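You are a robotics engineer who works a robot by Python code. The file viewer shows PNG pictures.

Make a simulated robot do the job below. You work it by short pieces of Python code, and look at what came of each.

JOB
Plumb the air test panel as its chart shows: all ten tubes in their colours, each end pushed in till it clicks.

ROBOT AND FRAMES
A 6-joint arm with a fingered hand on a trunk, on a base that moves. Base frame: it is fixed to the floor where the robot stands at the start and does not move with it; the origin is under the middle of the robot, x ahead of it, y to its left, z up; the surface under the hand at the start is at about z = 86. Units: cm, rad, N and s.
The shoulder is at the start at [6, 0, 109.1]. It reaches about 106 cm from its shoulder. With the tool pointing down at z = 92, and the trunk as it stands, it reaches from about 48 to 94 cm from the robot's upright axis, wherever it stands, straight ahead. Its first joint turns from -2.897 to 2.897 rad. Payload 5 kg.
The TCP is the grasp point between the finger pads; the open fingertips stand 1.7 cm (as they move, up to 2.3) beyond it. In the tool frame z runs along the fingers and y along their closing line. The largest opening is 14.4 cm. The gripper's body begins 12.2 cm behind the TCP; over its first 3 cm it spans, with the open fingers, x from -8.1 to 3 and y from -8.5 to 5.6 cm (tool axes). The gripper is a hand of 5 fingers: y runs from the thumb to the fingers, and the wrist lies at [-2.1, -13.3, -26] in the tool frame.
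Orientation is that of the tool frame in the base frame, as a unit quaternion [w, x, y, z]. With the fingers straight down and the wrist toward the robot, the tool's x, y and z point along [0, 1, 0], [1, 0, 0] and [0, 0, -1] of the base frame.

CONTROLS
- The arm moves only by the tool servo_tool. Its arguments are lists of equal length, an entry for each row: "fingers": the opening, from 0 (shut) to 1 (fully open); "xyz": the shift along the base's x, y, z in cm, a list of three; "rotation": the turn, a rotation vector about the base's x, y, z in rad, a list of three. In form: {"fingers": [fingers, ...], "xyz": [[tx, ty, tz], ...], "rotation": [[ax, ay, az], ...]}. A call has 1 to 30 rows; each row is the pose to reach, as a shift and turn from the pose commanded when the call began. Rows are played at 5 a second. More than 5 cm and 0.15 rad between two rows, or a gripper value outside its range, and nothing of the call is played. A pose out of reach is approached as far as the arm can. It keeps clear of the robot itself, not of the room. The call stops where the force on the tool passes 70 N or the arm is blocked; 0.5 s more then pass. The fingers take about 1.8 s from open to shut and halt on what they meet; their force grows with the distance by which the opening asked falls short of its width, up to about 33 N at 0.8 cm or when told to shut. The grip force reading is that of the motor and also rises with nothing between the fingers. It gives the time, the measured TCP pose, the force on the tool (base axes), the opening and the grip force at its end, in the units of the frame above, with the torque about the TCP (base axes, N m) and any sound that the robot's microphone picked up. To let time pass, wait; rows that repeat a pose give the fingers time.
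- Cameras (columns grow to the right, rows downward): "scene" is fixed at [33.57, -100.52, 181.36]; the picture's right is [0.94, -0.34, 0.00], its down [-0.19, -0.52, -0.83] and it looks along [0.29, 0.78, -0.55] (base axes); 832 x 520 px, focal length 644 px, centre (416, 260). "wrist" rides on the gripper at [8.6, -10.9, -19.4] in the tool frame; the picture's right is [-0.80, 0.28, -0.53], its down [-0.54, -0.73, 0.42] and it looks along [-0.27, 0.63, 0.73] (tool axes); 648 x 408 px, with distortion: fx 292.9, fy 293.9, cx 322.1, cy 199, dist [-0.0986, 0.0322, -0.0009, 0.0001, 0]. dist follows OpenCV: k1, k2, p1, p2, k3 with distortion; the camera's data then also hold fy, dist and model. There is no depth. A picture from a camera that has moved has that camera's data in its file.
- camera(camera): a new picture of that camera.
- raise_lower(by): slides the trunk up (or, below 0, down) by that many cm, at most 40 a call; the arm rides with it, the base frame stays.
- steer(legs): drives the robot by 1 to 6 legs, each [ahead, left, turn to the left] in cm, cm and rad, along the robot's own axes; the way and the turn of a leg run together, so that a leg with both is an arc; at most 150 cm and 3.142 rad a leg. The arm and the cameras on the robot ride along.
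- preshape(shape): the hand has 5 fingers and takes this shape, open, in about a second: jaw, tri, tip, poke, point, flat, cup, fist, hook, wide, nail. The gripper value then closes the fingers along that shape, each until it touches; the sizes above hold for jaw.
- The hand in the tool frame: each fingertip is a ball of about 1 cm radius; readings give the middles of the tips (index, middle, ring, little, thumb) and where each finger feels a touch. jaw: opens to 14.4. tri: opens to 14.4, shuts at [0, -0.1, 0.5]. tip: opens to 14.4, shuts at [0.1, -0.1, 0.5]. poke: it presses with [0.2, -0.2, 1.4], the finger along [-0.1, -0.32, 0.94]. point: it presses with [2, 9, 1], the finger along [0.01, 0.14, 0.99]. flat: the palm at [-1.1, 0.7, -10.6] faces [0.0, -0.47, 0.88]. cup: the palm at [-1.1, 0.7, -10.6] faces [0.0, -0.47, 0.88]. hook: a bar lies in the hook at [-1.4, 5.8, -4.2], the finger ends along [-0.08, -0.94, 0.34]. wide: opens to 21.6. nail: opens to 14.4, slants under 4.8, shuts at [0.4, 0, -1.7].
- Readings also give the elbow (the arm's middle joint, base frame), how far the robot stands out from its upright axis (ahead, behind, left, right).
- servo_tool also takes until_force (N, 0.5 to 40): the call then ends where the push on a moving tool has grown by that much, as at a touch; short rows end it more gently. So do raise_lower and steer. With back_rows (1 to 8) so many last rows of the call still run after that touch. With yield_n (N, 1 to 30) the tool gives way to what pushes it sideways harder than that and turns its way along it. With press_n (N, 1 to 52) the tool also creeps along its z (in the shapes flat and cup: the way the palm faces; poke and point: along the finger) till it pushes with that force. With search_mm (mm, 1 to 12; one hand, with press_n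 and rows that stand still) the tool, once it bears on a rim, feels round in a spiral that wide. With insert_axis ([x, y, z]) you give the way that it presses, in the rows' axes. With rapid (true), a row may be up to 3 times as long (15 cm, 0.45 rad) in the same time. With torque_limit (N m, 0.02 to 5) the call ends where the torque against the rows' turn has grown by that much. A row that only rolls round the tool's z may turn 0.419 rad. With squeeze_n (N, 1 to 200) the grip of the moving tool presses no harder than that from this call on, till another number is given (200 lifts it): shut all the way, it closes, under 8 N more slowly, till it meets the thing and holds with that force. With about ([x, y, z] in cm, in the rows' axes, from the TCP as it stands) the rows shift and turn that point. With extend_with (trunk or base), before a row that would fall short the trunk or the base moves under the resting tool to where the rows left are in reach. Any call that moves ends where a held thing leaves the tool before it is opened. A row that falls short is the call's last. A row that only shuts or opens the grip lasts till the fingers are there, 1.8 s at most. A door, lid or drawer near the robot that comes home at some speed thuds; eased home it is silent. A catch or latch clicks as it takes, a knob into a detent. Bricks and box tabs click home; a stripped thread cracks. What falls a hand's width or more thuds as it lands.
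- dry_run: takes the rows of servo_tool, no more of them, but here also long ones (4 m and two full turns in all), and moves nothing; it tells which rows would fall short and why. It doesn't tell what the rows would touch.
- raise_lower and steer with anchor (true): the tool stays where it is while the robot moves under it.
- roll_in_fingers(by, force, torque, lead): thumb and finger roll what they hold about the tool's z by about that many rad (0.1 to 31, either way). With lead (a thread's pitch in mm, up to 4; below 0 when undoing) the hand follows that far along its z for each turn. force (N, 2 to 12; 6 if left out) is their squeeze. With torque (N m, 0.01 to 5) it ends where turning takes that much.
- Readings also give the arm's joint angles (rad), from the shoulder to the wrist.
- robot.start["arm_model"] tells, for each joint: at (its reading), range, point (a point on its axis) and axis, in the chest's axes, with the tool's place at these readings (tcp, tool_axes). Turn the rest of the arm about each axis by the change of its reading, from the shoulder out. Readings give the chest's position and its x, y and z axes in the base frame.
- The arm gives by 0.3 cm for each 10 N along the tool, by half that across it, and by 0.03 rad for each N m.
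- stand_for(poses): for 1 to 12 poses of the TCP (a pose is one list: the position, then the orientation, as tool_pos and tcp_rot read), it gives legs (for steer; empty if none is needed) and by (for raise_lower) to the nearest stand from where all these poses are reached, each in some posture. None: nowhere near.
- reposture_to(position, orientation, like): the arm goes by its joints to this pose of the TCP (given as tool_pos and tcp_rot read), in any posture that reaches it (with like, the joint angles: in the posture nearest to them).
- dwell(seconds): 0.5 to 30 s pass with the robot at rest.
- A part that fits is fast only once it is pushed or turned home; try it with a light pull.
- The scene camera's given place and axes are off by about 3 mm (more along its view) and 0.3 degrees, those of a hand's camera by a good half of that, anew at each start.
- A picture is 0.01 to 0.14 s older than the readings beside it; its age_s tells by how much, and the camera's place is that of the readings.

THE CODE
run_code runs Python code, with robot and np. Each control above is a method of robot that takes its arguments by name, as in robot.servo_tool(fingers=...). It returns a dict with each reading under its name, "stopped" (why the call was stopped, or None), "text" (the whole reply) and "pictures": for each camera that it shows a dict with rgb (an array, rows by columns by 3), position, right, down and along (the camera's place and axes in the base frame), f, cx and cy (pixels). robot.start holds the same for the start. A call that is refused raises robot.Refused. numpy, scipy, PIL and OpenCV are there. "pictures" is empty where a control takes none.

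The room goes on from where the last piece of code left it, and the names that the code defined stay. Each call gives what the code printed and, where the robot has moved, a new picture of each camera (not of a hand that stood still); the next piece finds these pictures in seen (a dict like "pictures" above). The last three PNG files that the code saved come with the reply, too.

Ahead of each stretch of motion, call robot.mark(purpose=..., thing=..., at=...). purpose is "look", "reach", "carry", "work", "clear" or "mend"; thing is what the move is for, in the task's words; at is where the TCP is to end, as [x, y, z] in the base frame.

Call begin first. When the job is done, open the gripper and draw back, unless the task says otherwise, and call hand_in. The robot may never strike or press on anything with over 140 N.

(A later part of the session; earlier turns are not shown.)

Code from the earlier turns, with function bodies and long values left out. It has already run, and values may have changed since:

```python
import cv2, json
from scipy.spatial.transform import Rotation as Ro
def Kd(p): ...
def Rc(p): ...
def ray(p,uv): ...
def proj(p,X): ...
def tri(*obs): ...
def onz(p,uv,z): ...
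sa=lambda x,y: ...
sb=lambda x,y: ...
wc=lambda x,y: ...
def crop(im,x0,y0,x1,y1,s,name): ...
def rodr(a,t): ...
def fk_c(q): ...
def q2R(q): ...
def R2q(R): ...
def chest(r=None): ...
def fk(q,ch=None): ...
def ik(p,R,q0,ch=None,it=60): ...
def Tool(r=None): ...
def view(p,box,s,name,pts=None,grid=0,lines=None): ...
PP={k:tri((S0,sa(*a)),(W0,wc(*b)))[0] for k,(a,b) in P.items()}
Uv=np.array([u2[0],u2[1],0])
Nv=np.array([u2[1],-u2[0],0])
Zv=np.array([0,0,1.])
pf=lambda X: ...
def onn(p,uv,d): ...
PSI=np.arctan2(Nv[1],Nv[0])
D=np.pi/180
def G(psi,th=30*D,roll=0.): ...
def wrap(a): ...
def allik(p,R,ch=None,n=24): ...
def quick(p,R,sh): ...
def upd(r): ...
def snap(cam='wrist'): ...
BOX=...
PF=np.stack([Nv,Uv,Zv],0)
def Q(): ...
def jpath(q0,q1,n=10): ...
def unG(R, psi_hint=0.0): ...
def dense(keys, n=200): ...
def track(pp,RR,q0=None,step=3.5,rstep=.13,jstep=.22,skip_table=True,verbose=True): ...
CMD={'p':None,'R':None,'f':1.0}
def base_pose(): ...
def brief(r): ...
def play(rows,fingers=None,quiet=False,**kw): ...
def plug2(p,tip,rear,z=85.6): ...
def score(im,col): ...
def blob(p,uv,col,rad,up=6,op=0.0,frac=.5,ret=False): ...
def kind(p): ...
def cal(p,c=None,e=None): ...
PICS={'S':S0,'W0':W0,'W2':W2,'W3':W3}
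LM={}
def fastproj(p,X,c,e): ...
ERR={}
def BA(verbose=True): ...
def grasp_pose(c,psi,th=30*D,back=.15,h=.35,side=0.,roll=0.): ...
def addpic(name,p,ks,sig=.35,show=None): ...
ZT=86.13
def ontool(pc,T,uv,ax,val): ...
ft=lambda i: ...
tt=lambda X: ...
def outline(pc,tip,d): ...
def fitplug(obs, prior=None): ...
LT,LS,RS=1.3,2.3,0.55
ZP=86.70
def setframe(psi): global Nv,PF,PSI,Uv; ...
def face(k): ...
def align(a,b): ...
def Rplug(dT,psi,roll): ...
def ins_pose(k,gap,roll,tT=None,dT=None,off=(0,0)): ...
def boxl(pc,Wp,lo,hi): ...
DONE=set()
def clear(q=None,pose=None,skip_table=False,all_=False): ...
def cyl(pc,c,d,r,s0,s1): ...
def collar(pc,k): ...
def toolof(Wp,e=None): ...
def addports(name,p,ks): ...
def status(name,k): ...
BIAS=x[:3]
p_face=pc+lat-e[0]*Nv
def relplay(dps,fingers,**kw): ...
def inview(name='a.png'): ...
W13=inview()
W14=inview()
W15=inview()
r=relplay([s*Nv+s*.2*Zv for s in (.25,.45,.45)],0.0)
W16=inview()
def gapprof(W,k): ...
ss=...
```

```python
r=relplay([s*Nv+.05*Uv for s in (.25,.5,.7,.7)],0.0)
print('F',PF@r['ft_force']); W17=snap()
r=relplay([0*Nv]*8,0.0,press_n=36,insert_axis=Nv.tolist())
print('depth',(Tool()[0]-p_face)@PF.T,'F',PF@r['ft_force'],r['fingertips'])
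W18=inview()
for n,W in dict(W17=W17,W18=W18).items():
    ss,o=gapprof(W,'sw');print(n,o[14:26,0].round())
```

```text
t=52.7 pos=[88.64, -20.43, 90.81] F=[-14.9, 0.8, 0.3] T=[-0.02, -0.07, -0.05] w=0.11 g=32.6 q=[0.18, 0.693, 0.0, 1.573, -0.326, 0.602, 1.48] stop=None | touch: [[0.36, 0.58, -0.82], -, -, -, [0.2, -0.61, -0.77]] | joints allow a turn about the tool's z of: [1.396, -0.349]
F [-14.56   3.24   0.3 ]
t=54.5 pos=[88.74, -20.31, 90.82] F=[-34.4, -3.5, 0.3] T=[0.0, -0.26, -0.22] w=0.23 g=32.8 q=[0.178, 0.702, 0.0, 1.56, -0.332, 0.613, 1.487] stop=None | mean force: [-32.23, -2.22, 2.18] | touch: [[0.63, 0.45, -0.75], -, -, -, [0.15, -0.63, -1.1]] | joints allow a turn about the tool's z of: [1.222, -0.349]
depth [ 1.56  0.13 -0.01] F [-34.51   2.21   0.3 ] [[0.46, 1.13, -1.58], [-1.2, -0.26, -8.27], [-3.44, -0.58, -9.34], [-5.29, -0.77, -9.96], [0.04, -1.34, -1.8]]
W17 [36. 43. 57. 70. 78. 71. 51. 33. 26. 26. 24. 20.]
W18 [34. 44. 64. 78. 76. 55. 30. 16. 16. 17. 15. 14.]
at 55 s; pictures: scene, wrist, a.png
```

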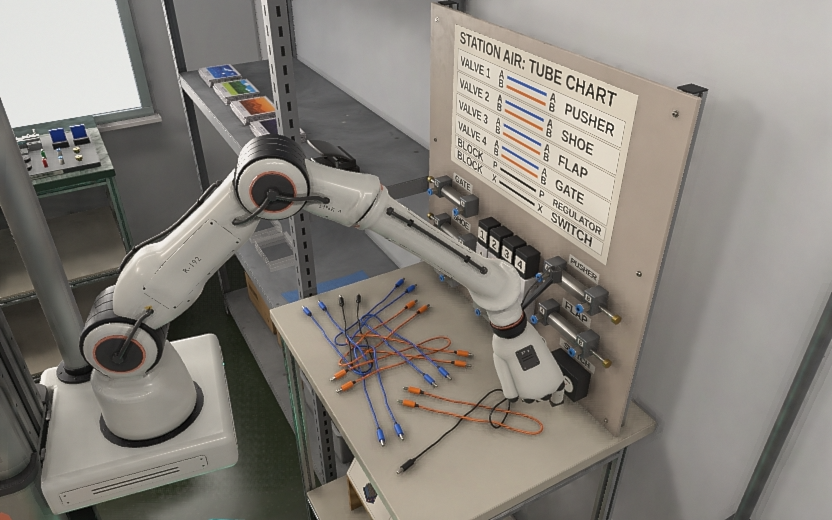

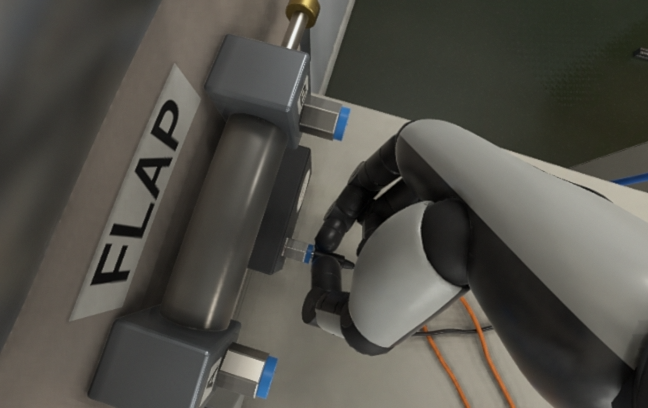

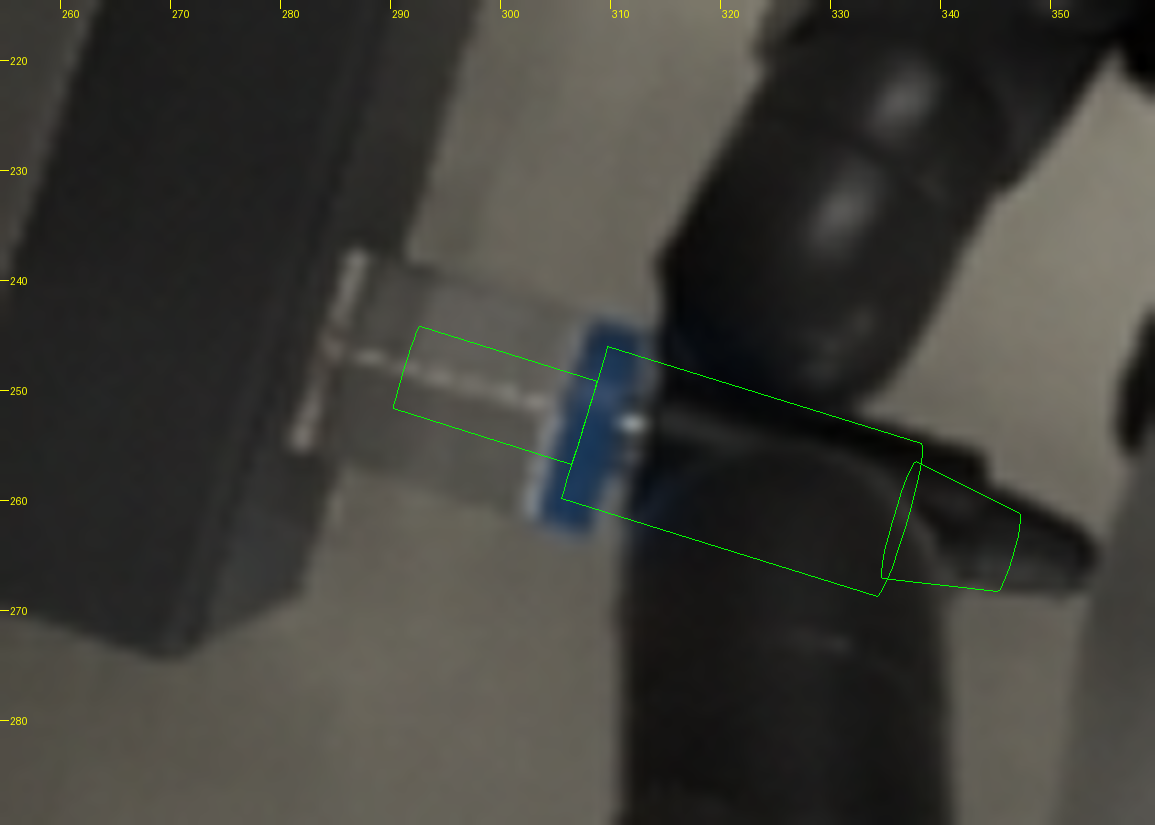

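```python
DONE.add('sw')
PC=np.array([.3,-.15,-1.0]); TH=27*D
def dirv(psi): return np.array([np.cos(psi),np.sin(psi),0])
def grasp_pose(c,psi,th=None,back=.25,side=0.,roll=0.):
    R=G(psi,TH if th is None else th,roll); d=dirv(psi)
    return np.array(c)-back*d+side*np.cross(Zv,d)-R@PC-BIAS,R
def angles(R,dT,hint):
    d=R@dT; psi=np.arctan2(d[1],d[0]); psi=hint+wrap(psi-hint)
    return psi,Ro.from_matrix(R@Rplug(dT,psi,0).T).as_rotvec()@dirv(psi)
def travel(pre,post,psi0,psi1,lift=3.,via=None,bumps=(0,15,30,45),q0=None,minclear=.5,show=True):
    # pre / post: lists of (pos,R) that begin and end the path; the turn is spread in between
    dT=np.array([np.cos(TH),0,np.sin(TH)]); (pa,Ra),(pb,Rb)=pre[-1],post[0]
    a0,r0=angles(Ra,dT,psi0);a1,r1=angles(Rb,dT,psi1)
    Ea=Ro.from_matrix(Rplug(dT,a0,r0).T@Ra).as_rotvec();Eb=Ro.from_matrix(Rplug(dT,a1,r1).T@Rb).as_rotvec()
    best=None
    for B in bumps:
        mids=[]
        for t in (.25,.5,.75):
            w=4*t*(1-t); ps=a0+(a1-a0)*t; ro=r0+(r1-r0)*t+B*D*w
            p=pa+(pb-pa)*t+w*(np.array([0,0,lift])+(0 if via is None else np.array(via)))
            mids.append((p,Rplug(dT,ps,ro)@Ro.from_rotvec(Ea*(1-t)+Eb*t).as_matrix()))
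        rows,info=track(*dense(pre+mids+post,160),q0=q0,verbose=False)
        good=info['ok'] and info['lim']>.01 and info['minj6']>.2 and info['clear'][0]>=minclear
        if show: print(B,good,info)
        if good and (best is None or len(rows)<len(best[0])): best=(rows,info)
    return best
def unload_pose():
    p,R=Tool(); return p,R
Sx=snap('scene');Sc=cal(Sx)
def tableplug(pc,front,rear,z=None):
    a=onz(pc,front,z or ZP);b=onz(pc,rear,z or ZP);d=a-b;return (a+b)/2,np.arctan2(d[1],d[0]),np.linalg.norm(d)
def showplug(p,c,psi,name,s=14,h=22):
    pc=cal(p);u=proj(pc,c);d=dirv(psi);view(p,(u[0]-h*1.3,u[1]-h,u[0]+h*1.3,u[1]+h),s,name,None,10,outline(pc,c+(LT+LS/2)*d,d))
c3=onz(Sc,(407.6,462.7),ZP);ps3=204.5*D;print(c3);showplug(Sx,c3,ps3,'a.png')
pg,Rg=grasp_pose(c3,ps3)
p,R=Tool();p=p-.3*Nv
pre=[(p,R),(p-1.2*R[:,2]-.5*Nv,R),(p-2.5*R[:,2]-2.5*Nv,R)]
post=[(pg+[-.3,.5,5],G(ps3-8*D,TH,3*D)),(pg+[0,0,2.5],Rg),(pg+[0,0,1.0],Rg)]
best=travel(pre,post,PSI,ps3,lift=2)
```

```text
[ 58.58 -27.37  86.7 ]
0 True {'ok': True, 'n': 32, 'lim': 0.09, 'minj6': 0.5, 'clear': (1.0, 'parts:cam'), 'qend': array([ 0.38,  0.93,  0.  ,  1.39, -0.47,  1.93, -2.9 ])}
15 True {'ok': True, 'n': 32, 'lim': 0.09, 'minj6': 0.57, 'clear': (1.0, 'parts:cam'), 'qend': array([ 0.38,  0.93,  0.  ,  1.39, -0.47,  1.93, -2.9 ])}
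30 True {'ok': True, 'n': 34, 'lim': 0.09, 'minj6': 0.58, 'clear': (1.0, 'parts:cam'), 'qend': array([ 0.38,  0.93,  0.  ,  1.39, -0.47,  1.93, -2.9 ])}
45 True {'ok': True, 'n': 35, 'lim': 0.09, 'minj6': 0.58, 'clear': (1.0, 'parts:cam'), 'qend': array([ 0.38,  0.93,  0.  ,  1.39, -0.47,  1.93, -2.9 ])}
at 55 s; pictures: a.png
```

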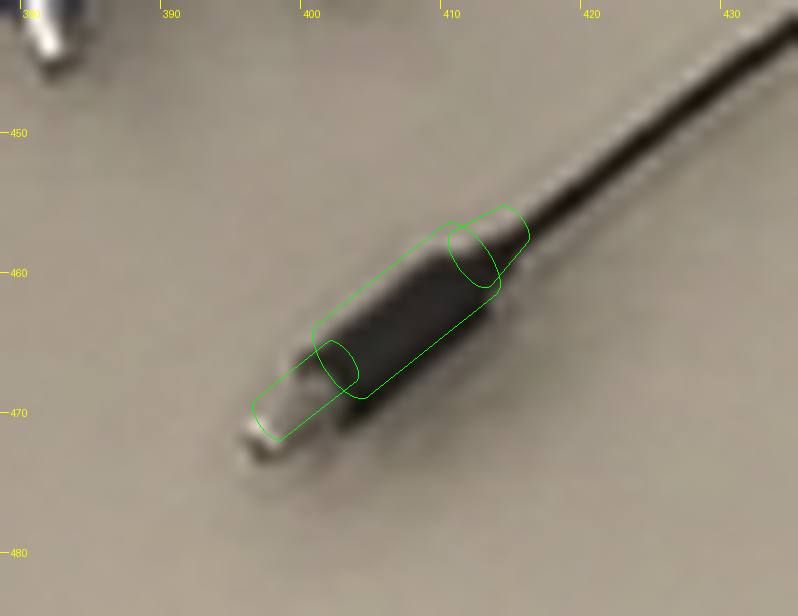

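```python
from scipy.optimize import minimize
def render(polys,x0,y0,w,h,up=6,blur=.6):
    m=np.zeros((h*up,w*up),np.float32)
    for P_ in polys: cv2.fillConvexPoly(m,np.round(((P_-[x0,y0]+.5)*up-.5)*16).astype(np.int32),1.0,shift=4)
    return cv2.GaussianBlur(cv2.resize(m,(w,h),interpolation=cv2.INTER_AREA),(0,0),blur)
def fit_table(p,c,psi,col,z=None,verbose=True):
    pc=cal(p); c=np.array([c[0],c[1],z or ZP]); u=proj(pc,c); sc_=p['f']/((c-pc['position'])@pc['along']); h=int(2.4*sc_)+2
    x0=max(0,int(u[0])-h);y0=max(0,int(u[1])-h); im=p['rgb'][y0:y0+2*h+1,x0:x0+2*h+1]; s=score(im,col); H,Wd=s.shape
    s=np.clip(s,np.percentile(s,50),None)
    def cost(x):
        d=dirv(x[2]); cc=np.array([x[0],x[1],c[2]]); o=outline(pc,cc+(LT+LS/2)*d,d)
        m=render(o[1:] if col=='black' else o[1:2],x0,y0,Wd,H); w=cv2.dilate(render(o[1:],x0,y0,Wd,H,2),np.ones((int(sc_*.5)*2+3,)*2))
        a=m-(m*w).sum()/w.sum();b=s-(s*w).sum()/w.sum()
        return -(a*b*w).sum()/np.sqrt((a*a*w).sum()*(b*b*w).sum()+1e-9)
    x=np.r_[c[:2],psi]; r_=minimize(cost,x,method='Nelder-Mead',options=dict(initial_simplex=x+np.vstack([np.zeros(3),np.diag([.3,.3,.15])]),xatol=.005,fatol=1e-4,maxfev=200))
    cc=np.array([*r_.x[:2],c[2]])
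    if verbose: print('plug',cc,'nuz',pf(cc),'psi %.1f'%(r_.x[2]/D),'corr %.3f'%-r_.fun)
    return cc,r_.x[2]
c3,ps3=fit_table(Sx,c3,ps3,'black');showplug(Sx,c3,ps3,'a.png')
ps3=min(ps3,206*D)
pg,Rg=grasp_pose(c3,ps3)
FO=0.15
def release(load):
    robot.mark(purpose='clear',thing='tube end',at=(Tool()[0]-4*Nv+[0,0,2]).tolist())
    b=max(load-3,0)/20
    return relplay([-b*.5*Nv,-b*Nv,-(b+.1)*Nv,-(b+.25)*Nv],[0,0,.1,FO])
r=release(34.5)
p,R=Tool()
pre=[(p,R),(p-1.2*R[:,2]-.5*Nv,R),(p-2.5*R[:,2]-2.5*Nv,R)]
post=[(pg+[-.3,.5,5],G(ps3-8*D,TH,3*D)),(pg+[0,0,2.5],Rg),(pg+[0,0,1.0],Rg)]
print(r['fingertips']);W19=inview('b.png')
```

```text
plug [ 58.35 -27.83  86.7 ] nuz [ 52.97 -37.06  86.7 ] psi 205.4 corr 0.863
t=55.8 pos=[88.41, -20.53, 91.02] F=[-0.1, -0.5, -1.0] T=[0.01, -0.01, 0.03] w=1.13 g=0.0 q=[0.183, 0.677, 0.0, 1.595, -0.318, 0.586, 1.471] stop=None | joints allow a turn about the tool's z of: [1.571, -0.349]
[[0.51, 1.63, -1.7], [-1.22, -0.38, -8.27], [-3.51, -0.62, -9.18], [-5.29, -0.77, -9.96], [0.02, -1.87, -1.84]]
at 56 s; pictures: scene, wrist, a.png, b.png
```

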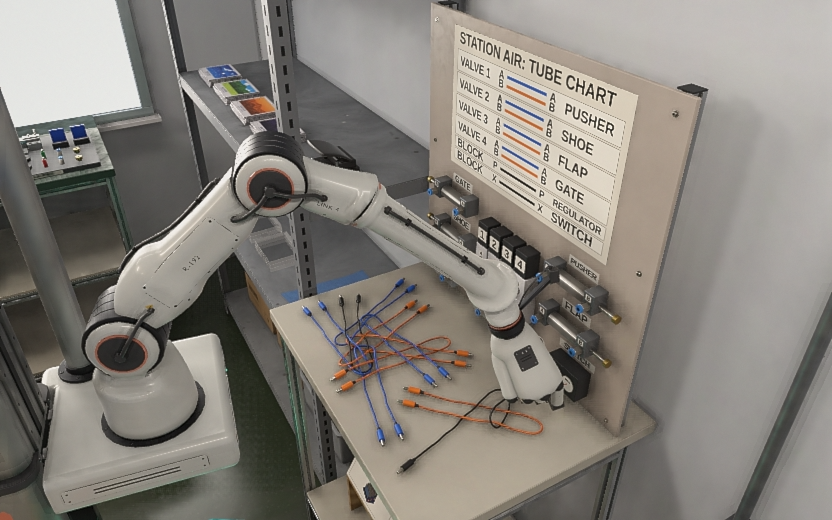

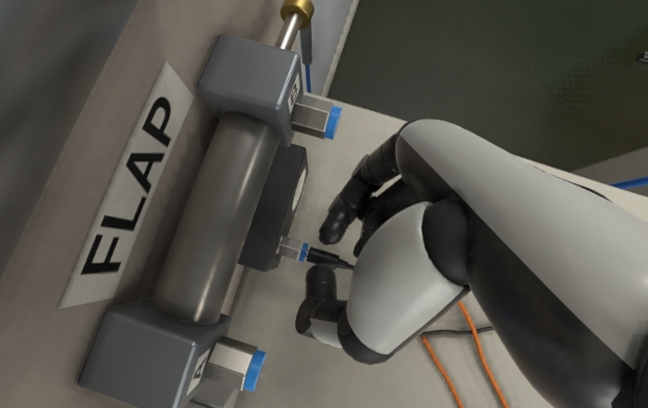

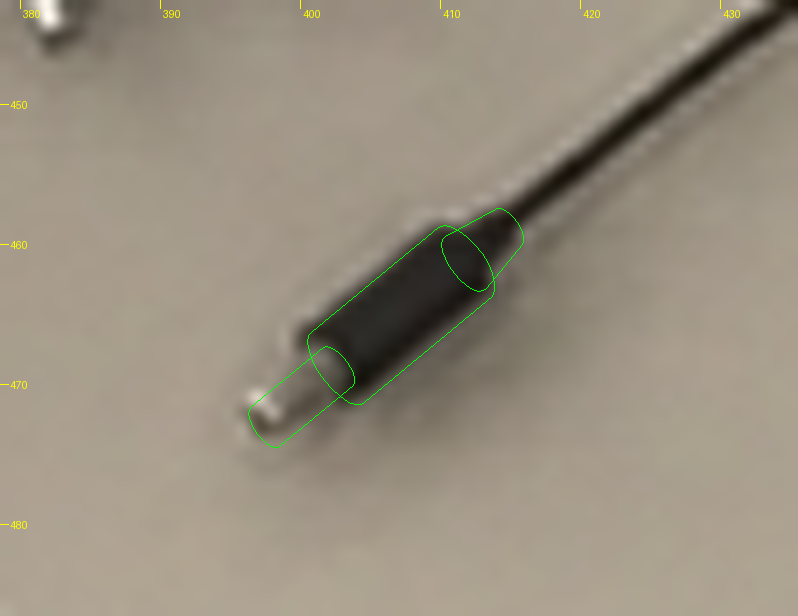

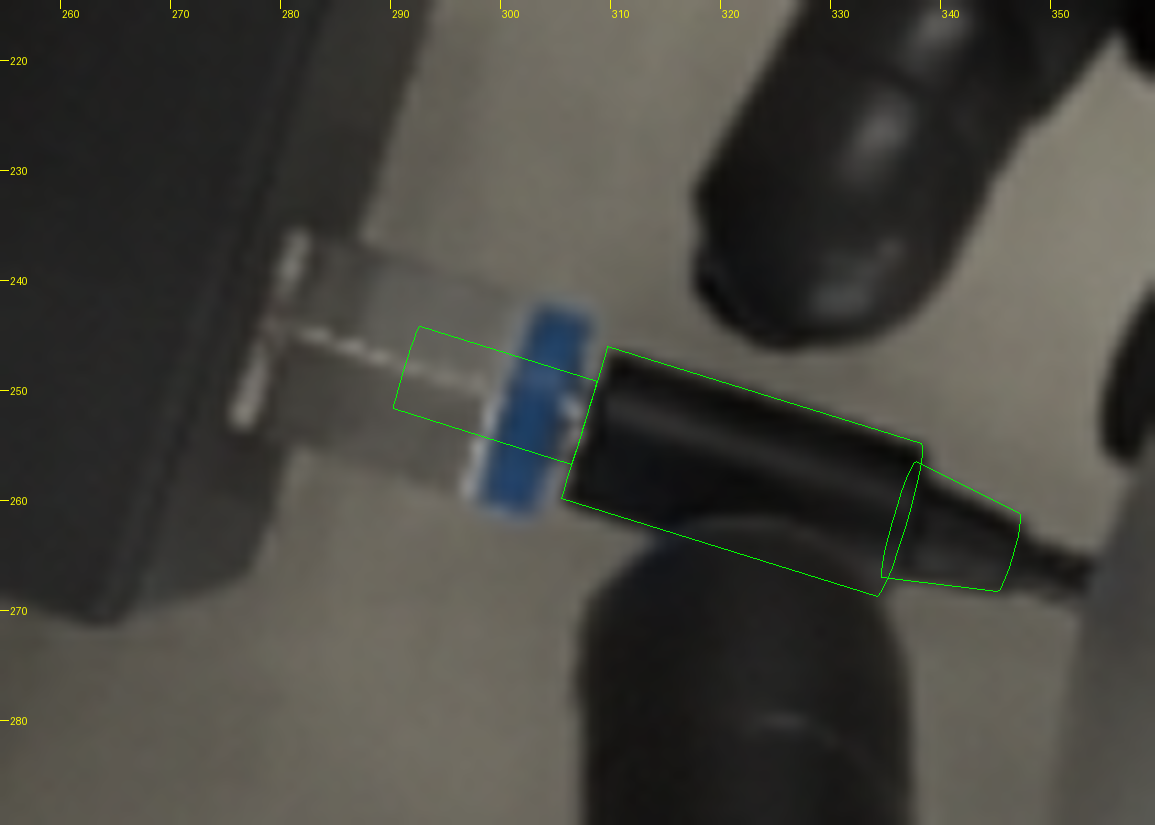

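```python
c3=c3+[0,.1,0];pg,Rg=grasp_pose(c3,ps3)
def touchdown(pg,Rg,fo=None):
    return play([(pg+[0,0,z],Rg) for z in np.arange(.7,-.75,-.2)],FO if fo is None else fo,until_force=2.5)
post=[(pg+[-.3,.5,5],G(ps3-8*D,TH,3*D)),(pg+[0,0,2.5],Rg),(pg+[0,0,1.0],Rg)]
best=travel(pre,post,PSI,ps3,lift=2,bumps=(15,))
robot.mark(purpose='reach',thing='black tube, second end',at=pg.tolist())
r=play(best[0],FO); r=touchdown(pg,Rg); print(pg,r['fingertips'])
def lookgrasp(c,psi,col,name='a.png'):
    W=snap();W['tool']=toolof(W);cc,ps=fit_table(W,c,psi,col) if col!='black' else (c,psi)
    pc=cal(W);d=dirv(ps);P0,R0=W['tool']
    view(W,(275,195,375,305),10,name,{'PC':proj(pc,P0+R0@PC)},10,outline(pc,cc+(LT+LS/2)*d,d))
    print('plug centre in tool',(cc-P0)@R0,'dir',d@R0); return W,cc,ps
Wg,cc,ps=lookgrasp(c3,ps3,'black')
```

```text
15 True {'ok': True, 'n': 33, 'lim': 0.08, 'minj6': 0.54, 'clear': (1.3, 'parts:cam'), 'qend': array([ 0.38,  0.93,  0.  ,  1.41, -0.48,  1.92, -2.91])}
t=59.8 pos=[70.67, -24.67, 93.89] F=[-0.1, 0.5, -0.2] T=[-0.02, 0.03, -0.01] w=2.24 g=0.1 q=[0.447, 0.726, 0.0, 1.442, 0.037, 1.333, -1.082] stop=None | joints allow a turn about the tool's z of: [2.269, -1.222]
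t=63.6 pos=[58.09, -27.56, 86.51] F=[0.1, 0.0, -0.1] T=[0.01, 0.0, -0.01] w=2.24 g=0.1 q=[0.386, 0.918, 0.0, 1.415, -0.475, 1.915, -2.913] stop=None | joints allow a turn about the tool's z of: [1.745, 0.0]
t=65.5 pos=[58.01, -27.46, 85.49] F=[-0.1, 1.1, 0.4] T=[0.0, 0.04, 0.02] w=2.25 g=0.0 q=[0.384, 0.937, 0.0, 1.412, -0.463, 1.895, -2.904] stop=stopped in row 7: the force on the tool changed by as much as was asked; the commanded pose now lies on the row's line, as far along as the tool got | touch: [-, -, -, -, [-0.29, -1.74, -0.71]] | joints allow a turn about the tool's z of: [1.745, 0.0] | stopped in row 7: the force on the tool changed by as much as was asked; the commanded pose now lies on the row's line, as far along as the tool got
[ 58.19 -27.68  85.64] [[0.39, 2.2, -1.52], [-1.31, -0.48, -6.76], [-3.49, -0.93, -7.84], [-5.08, -1.18, -8.87], [0.25, -2.18, -1.78]]
plug centre in tool [ 0.37 -0.36 -0.99] dir [ 0.89 -0.    0.45]
at 66 s; pictures: scene, wrist, a.png
```

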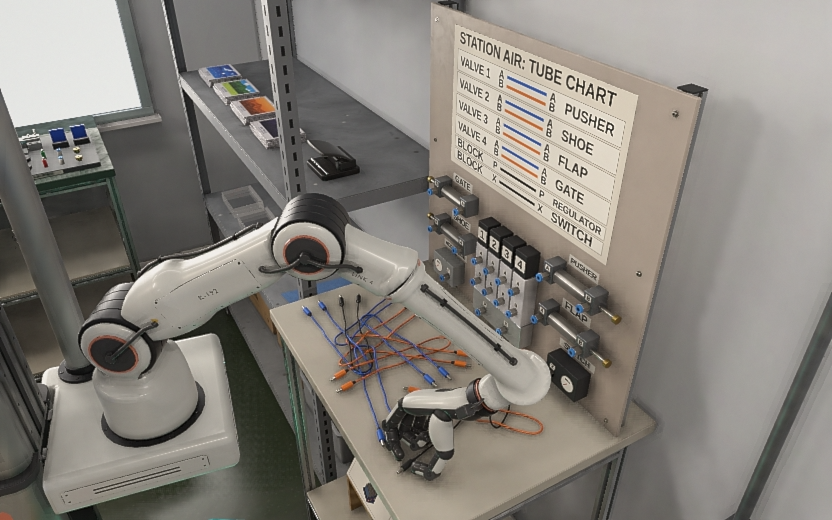

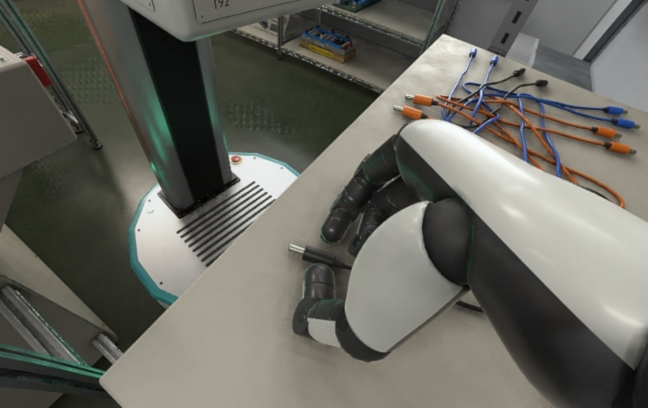

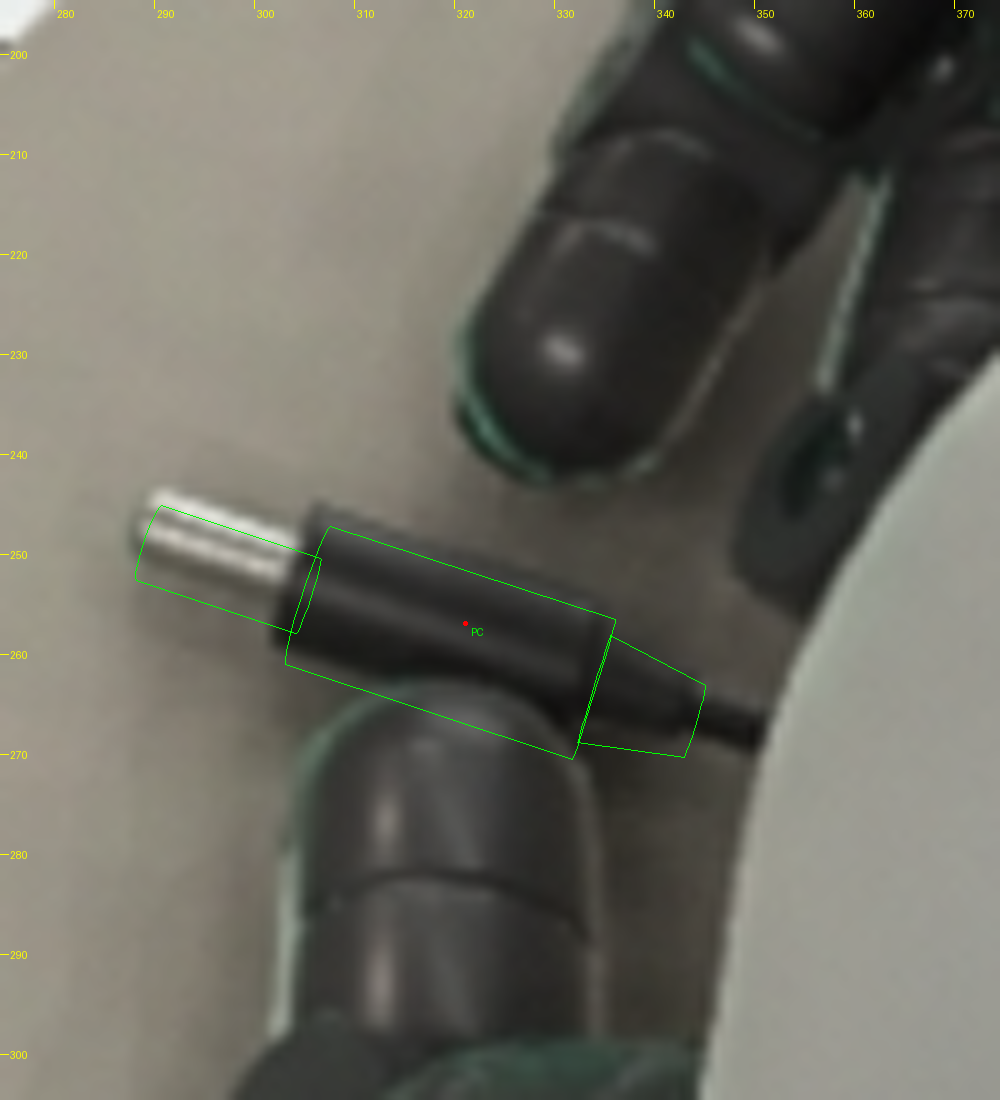

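```python
def shut(shift=None):
    d=np.zeros(3) if shift is None else np.array(shift)
    r=relplay([d]*2,0.0,press_n=3,insert_axis=[0,0,-1],squeeze_n=6); print(r['fingertips']); return r
r=shut()
Wg=snap();Wg['tool']=toolof(Wg);pc=cal(Wg);d=dirv(ps3)
view(Wg,(275,220,365,290),12,'a.png',None,10,outline(pc,c3+[0,.15,0]+(LT+LS/2)*d,d))
for ro in (0,15,28): print(ro,clear(pose=ins_pose('X',-1.5,ro*D,np.array([2.7,-.2,.2]),np.array([np.cos(TH),0,np.sin(TH)])),skip_table=True,all_=True))
```

```text
t=67.5 pos=[57.97, -27.51, 85.44] F=[-0.2, -0.8, 2.5] T=[-0.02, -0.03, 0.0] w=0.56 g=4.9 q=[0.384, 0.937, 0.0, 1.41, -0.463, 1.892, -2.904] stop=None | mean force: [0.02, -0.49, 4.24] | touch: [[0.24, 0.5, -1.32], -, -, -, [0.1, -0.65, -1.41]] | joints allow a turn about the tool's z of: [1.745, 0.0]
[[0.55, 1.22, -1.6], [-1.22, -0.39, -7.85], [-3.53, -0.97, -8.92], [-5.15, -0.93, -9.7], [0.28, -1.48, -1.83]]
0 [(1.7, '2B:thb3'), (2.0, '4B:kn1'), (2.3, 'parts:idx'), (2.4, 'P:thb2')]
15 [(2.1, '3B:thb3'), (2.3, '2B:thb3'), (2.3, 'parts:idx'), (2.8, '3A:thb3')]
28 [(2.1, '3B:thb3'), (2.2, '3A:thb3'), (2.3, 'parts:idx'), (2.8, 'X:idx2')]
at 68 s; pictures: scene, wrist, a.png
```

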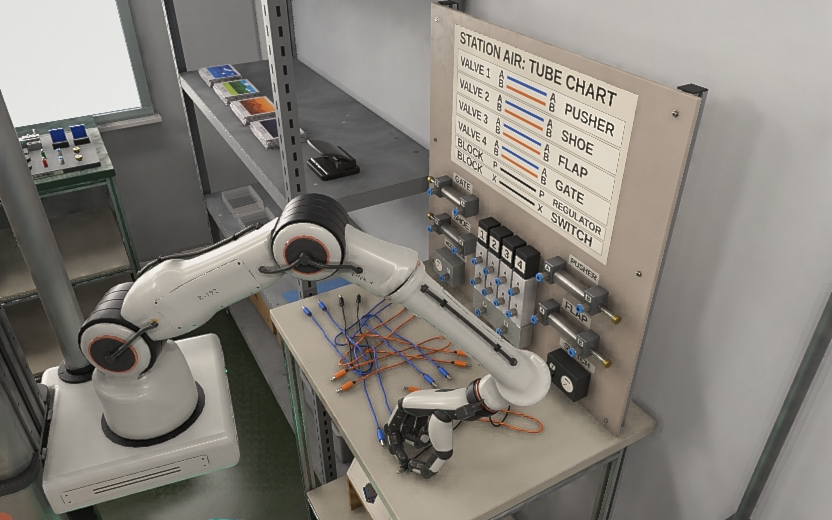

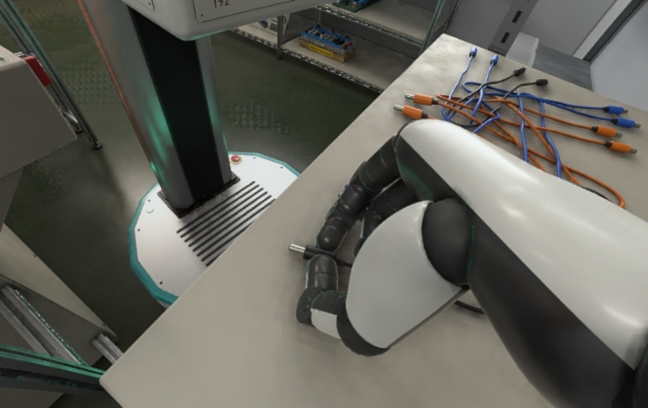

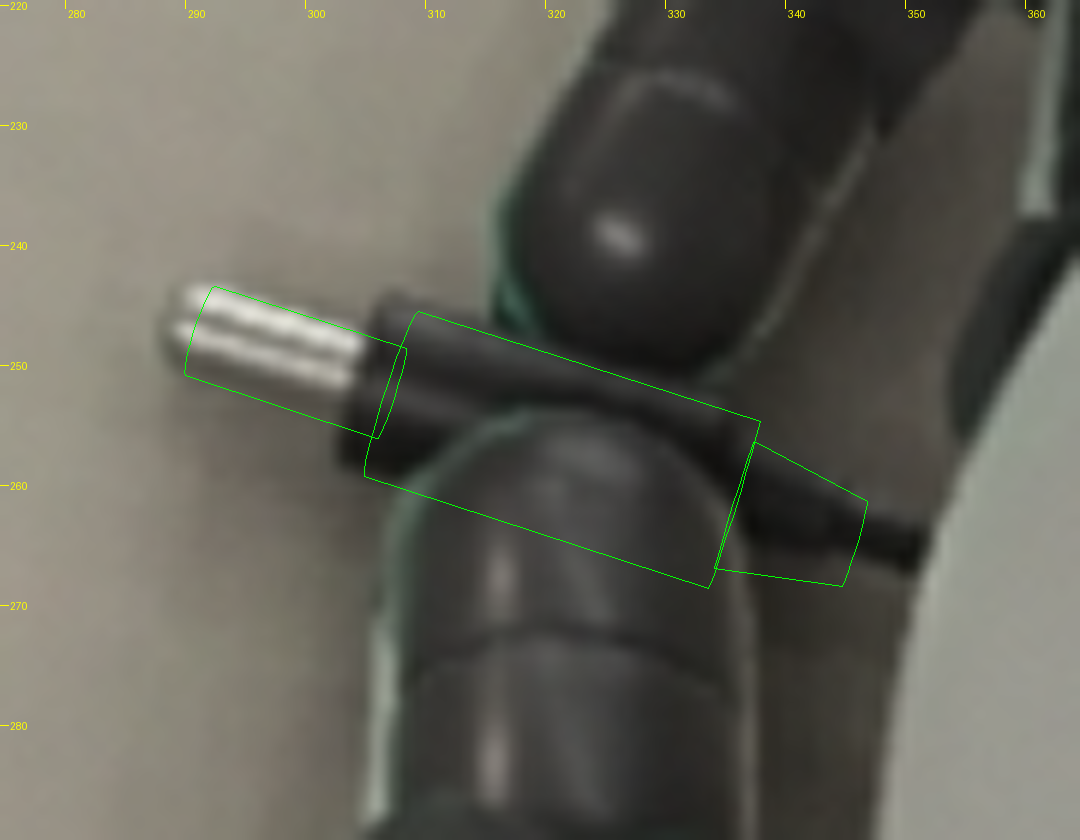

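```python
def inhand_table(W,picks):
    pc=cal(W);P0,R0=toolof(W); zt=(Tool()[0][2]+BIAS[2]-P0[2])/2
    X=np.array([(onz(pc,uv,ZP-zt)-P0)@R0 for s,uv in picks]); s=np.array([s for s,uv in picks])
    d=-np.polyfit(s,X,1)[0]; sc_=np.linalg.norm(d); d/=sc_; t=(X+s[:,None]*d).mean(0)
    print('tip',t,'dir',d,'pitch,yaw',np.arctan2(d[2],d[0])/D,np.arcsin(d[1])/D,'scale %.3f'%sc_); return t,d
tipT,dirT=inhand_table(Wg,[(0,(288.5,245.5)),(LT,(304.7,251)),(4.4,(343.3,262.7))])
def carry_plan(k,roll,psi0,gap=1.0,lift=2.,via=None,up=2.6,back=2.8,**kw):
    pe,Re=ins_pose(k,gap,roll*D);pe=pe-BIAS;p,R=Tool()
    pre=[(p,R),(p+[0,0,up*.45],R),(p+[0,0,up],G(psi0+np.sign(PSI-psi0)*3*D,TH))]
    post=[(pe-back*Nv+[0,0,.5],Re),(pe-.8*Nv,Re),(pe,Re)]
    print('at full depth',clear(pose=ins_pose(k,-1.5,roll*D),skip_table=True,all_=True))
    return travel(pre,post,psi0,PSI,lift=lift,via=via,**kw),pe
def carry(best,k,pe,thing):
    robot.mark(purpose='carry',thing=thing,at=pe.tolist())
    p,R=Tool();rows=[(p+[0,0,.15],R),(p+[0,0,.7],R)]+[x for x in best[0] if x[0][2]>p[2]+1.2 or np.linalg.norm(x[0]-p)>2]
    CMD['p']=None
    return play(rows,0.0,squeeze_n=14)
best,pe=carry_plan('X',22,ps3,lift=3)
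r=carry(best,'X',pe,'black tube end to block X')
NP=[10]
def visible_ports(W,k,others=True):
    pc=cal(W);out=[k]
    for j in PP:
        if j==k or j in DONE or not others: continue
        z=(LM[j]-pc['position'])@pc['along']
        if z<7: continue
        uv=proj(pc,LM[j])
        if 30<uv[0]<300 and 25<uv[1]<380: out.append(j)
    return out
def prelook(k,others=True):
    W=snap();W['tool']=toolof(W);NP[0]+=1;name='W%d'%NP[0]
    addports(name,W,visible_ports(W,k,others)); BA(False); print('pose err',ERR.get(name)[:3] if name in ERR else None)
    show_pre(name,k); return name,W
def show_pre(name,k):
    W=PICS[name];Wc=cal(W,e=ERR.get(name));p,R=toolof(W,ERR.get(name))
    view(W,(250,220,360,285),12,'a.png',None,10,outline(Wc,p+R@tipT,R@dirT)+collar(Wc,k)+[proj(Wc,[face(k),face(k)-1.2*Nv])])
    print('model px tip',proj(Wc,p+R@tipT),'front',proj(Wc,p+R@(tipT-LT*dirT)),'end',proj(Wc,p+R@(tipT-4.4*dirT)))
    return status(name,k)
nm,W=prelook('X')
```

```text
tip [ 2.73 -0.19  0.07] dir [ 0.89 -0.02  0.45] pitch,yaw 26.71960426712562 -0.9739480219602643 scale 1.001
at full depth [(1.9, '3B:thb3'), (2.0, 'parts:cam'), (2.3, '3A:thb3'), (2.7, '2B:thb3')]
0 False {'ok': True, 'n': 37, 'lim': 0.1, 'minj6': 0.16, 'clear': (0.4, 'table:thb2'), 'qend': array([-0.13,  0.55,  0.  ,  1.86, -0.85,  0.52,  2.26])}
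15 False {'ok': True, 'n': 35, 'lim': 0.09, 'minj6': 0.3, 'clear': (0.4, 'table:thb2'), 'qend': array([-0.13,  0.55,  0.  ,  1.86, -0.85,  0.52,  2.26])}
30 False {'ok': True, 'n': 36, 'lim': 0.09, 'minj6': 0.35, 'clear': (0.4, 'table:thb2'), 'qend': array([-0.13,  0.55,  0.  ,  1.86, -0.85,  0.52,  2.26])}
45 False {'ok': True, 'n': 38, 'lim': 0.09, 'minj6': 0.38, 'clear': (0.4, 'table:thb2'), 'qend': array([-0.13,  0.55,  0.  ,  1.86, -0.85,  0.52,  2.26])}
Traceback (most recent call last):
  File "code52", line 20, in <module>
    r=carry(best,'X',pe,'black tube end to block X')
  File "code52", line 16, in carry
    p,R=Tool();rows=[(p+[0,0,.15],R),(p+[0,0,.7],R)]+[x for x in best[0] if x[0][2]>p[2]+1.2 or np.linalg.norm(x[0]-p)>2]
                                                                 ~~~~^^^
TypeError: 'NoneType' object is not subscriptable
at 68 s; pictures: none, as the robot has not moved
```

```python
BOX['table']=((46.7,-51.5,80),(100.8,20,ZT-.6))
NP=[10]
def visible_ports(W,k,others=True):
    pc=cal(W);out=[k]
    for j in PP:
        if j==k or j in DONE or not others: continue
        z=(LM[j]-pc['position'])@pc['along']
        if z<7: continue
        uv=proj(pc,LM[j])
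        if 30<uv[0]<300 and 25<uv[1]<380: out.append(j)
    return out
def prelook(k,others=True):
    W=snap();W['tool']=toolof(W);NP[0]+=1;name='W%d'%NP[0]
    addports(name,W,visible_ports(W,k,others)); BA(False); print('pose err',ERR.get(name)[:3] if name in ERR else None)
    show_pre(name,k); return name,W
def show_pre(name,k):
    W=PICS[name];Wc=cal(W,e=ERR.get(name));p,R=toolof(W,ERR.get(name))
    view(W,(250,220,360,285),12,'a.png',None,10,outline(Wc,p+R@tipT,R@dirT)+collar(Wc,k)+[proj(Wc,[face(k),face(k)-1.2*Nv])])
    print('model px tip',proj(Wc,p+R@tipT),'front',proj(Wc,p+R@(tipT-LT*dirT)),'end',proj(Wc,p+R@(tipT-4.4*dirT)))
    return status(name,k)
best,pe=carry_plan('X',22,ps3,lift=3,bumps=(22,))
r=carry(best,'X',pe,'black tube end to block X')
nm,W=prelook('X')
```

```text
at full depth [(1.9, '3B:thb3'), (2.0, 'parts:cam'), (2.3, '3A:thb3'), (2.7, '2B:thb3')]
22 True {'ok': True, 'n': 35, 'lim': 0.09, 'minj6': 0.33, 'clear': (1.0, 'table:thb2'), 'qend': array([-0.13,  0.55,  0.  ,  1.86, -0.85,  0.52,  2.26])}
t=71.8 pos=[70.71, -15.51, 92.54] F=[0.3, -0.7, 0.4] T=[0.03, 0.02, -0.02] w=0.28 g=6.1 q=[0.321, 0.639, 0.0, 1.632, 0.148, 1.126, -0.698] stop=None | touch: [[0.25, 0.33, -0.89], -, -, -, [0.28, -0.73, -0.87]] | joints allow a turn about the tool's z of: [2.094, -1.571]
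t=76.2 pos=[83.62, -5.73, 90.56] F=[-0.1, -0.7, 0.7] T=[0.0, 0.01, -0.03] w=0.32 g=6.0 q=[-0.124, 0.548, 0.0, 1.862, -0.852, 0.508, 2.26] stop=None | touch: [[0.09, 0.34, -0.99], -, -, -, [0.33, -0.74, -0.96]] | joints allow a turn about the tool's z of: [2.967, -0.175]
X [ 0.65 -0.15] area ratio 0.78
2A [ 3.05 -0.15] area ratio 0.92
2B [1.47 0.39] area ratio 0.89
P [ 1.13 -0.4 ] area ratio 0.87
3A [2.79 0.79] area ratio 0.93
3B [1.38 0.17] area ratio 0.88
4A [2.33 1.1 ] area ratio 0.92
4B [1.24 0.28] area ratio 0.87
pose err [0.03 0.01 0.02]
model px tip [288.95 245.57] front [304.94 250.62] end [343.65 262.66]
tip rel port (n,u,z) [-0.98 -0.1  -0.05] dir yaw,pitch [0.37 0.21]
at 76 s; pictures: scene, wrist, a.png
```

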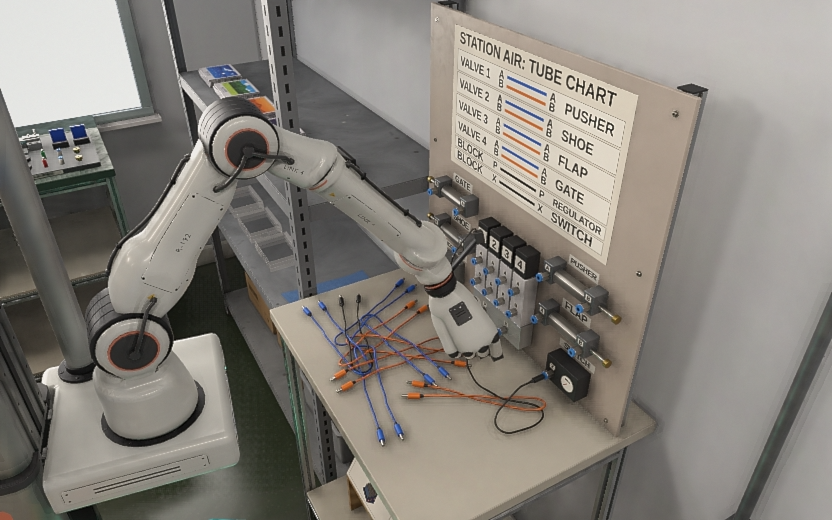

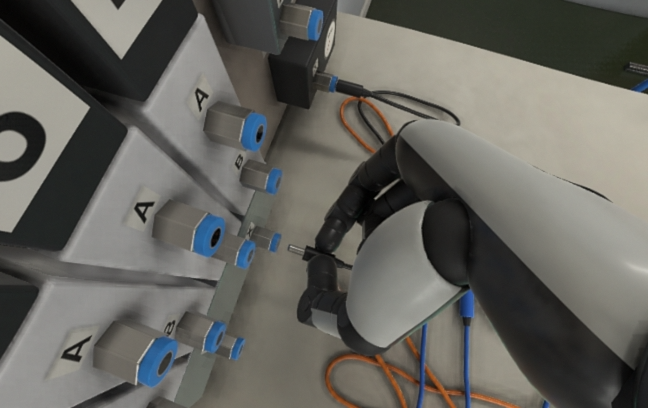

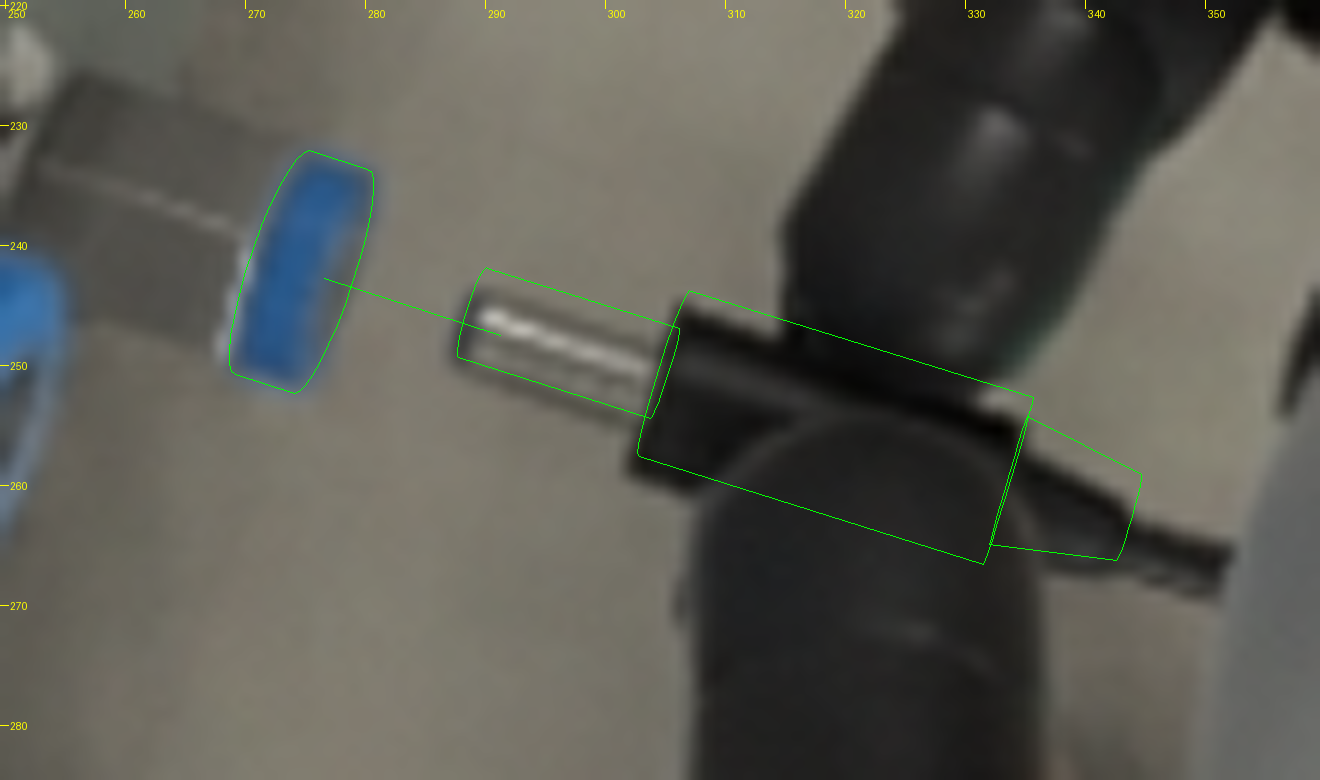

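```python
PC=np.array([.3,-.15,-.96])
def refit(nm,k,picks):
    global tipT,dirT
    W=PICS[nm];W['tool']=toolof(W)
    tipT,dirT=fitplug([(W,s,uv,.5) for s,uv in picks],prior=(np.arctan2(dirT[2],dirT[0]),np.arcsin(dirT[1])))
    return show_pre(nm,k)
def start_insert(k,e,thing,f=4):
    global p_face
    pc,Rcmd=base_pose(); p_face=pc-e@PF; 
    robot.mark(purpose='work',thing=thing,at=(p_face+1.4*Nv).tolist())
    ss=[s for s in (-.55,-.25,-.05,.15,.35,.5) if s>e[0]+.15]
    r=play([(p_face+s*Nv,Rcmd) for s in ss],0.0,until_force=f)
    F=PF@r['ft_force'];print('depth',(Tool()[0]-p_face)@PF.T,'F',F); return r,F
def push_home(ext=2.0,up=.14):
    ss=np.r_[0.1,np.linspace(.35,ext,8),ext]
    r=relplay([s*Nv+min(s/1.2,1)*up*Zv for s in ss],0.0,squeeze_n=200,until_force=36)
    F=PF@r['ft_force'];print('depth',(Tool()[0]-p_face)@PF.T,'F',F,r['fingertips']); return r,F
e=refit(nm,'X',[(0,(288.4,247)),(LT,(304.4,252.3)),(4.4,(343.3,264))])
r,F=start_insert('X',e,'black tube end into block X')
if not r['stopped']: r,F=push_home()
W=inview('b.png')
```

```text
tip [ 2.67 -0.26  0.19] dir [ 0.9  -0.03  0.43] pitch,yaw [25.77 -1.76] res [ 0.27  0.3   0.26 -0.36 -0.47 -0.11 -0.02 -0.38  0.02 -0.08 -0.17]
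model px tip [288.54 247.15] front [304.53 252.12] end [343.06 263.94]
tip rel port (n,u,z) [-0.97  0.02 -0.15] dir yaw,pitch [0.75 1.38]
t=78.2 pos=[84.79, -5.51, 90.7] F=[-1.5, 0.3, 0.6] T=[-0.02, -0.04, 0.02] w=0.27 g=11.4 q=[-0.124, 0.572, 0.0, 1.817, -0.829, 0.525, 2.222] stop=stopped in row 6: the force on the tool changed by as much as was asked; the commanded pose now lies on the row's line, as far along as the tool got | touch: [[0.05, 0.38, -0.9], -, -, -, [0.27, -0.64, -0.94]] | joints allow a turn about the tool's z of: [2.967, -0.175] | stopped in row 6: the force on the tool changed by as much as was asked; the commanded pose now lies on the row's line, as far along as the tool got
depth [ 0.35 -0.12 -0.08] F [-1.43  0.54  0.6 ]
at 78 s; pictures: scene, wrist, a.png, b.png
```

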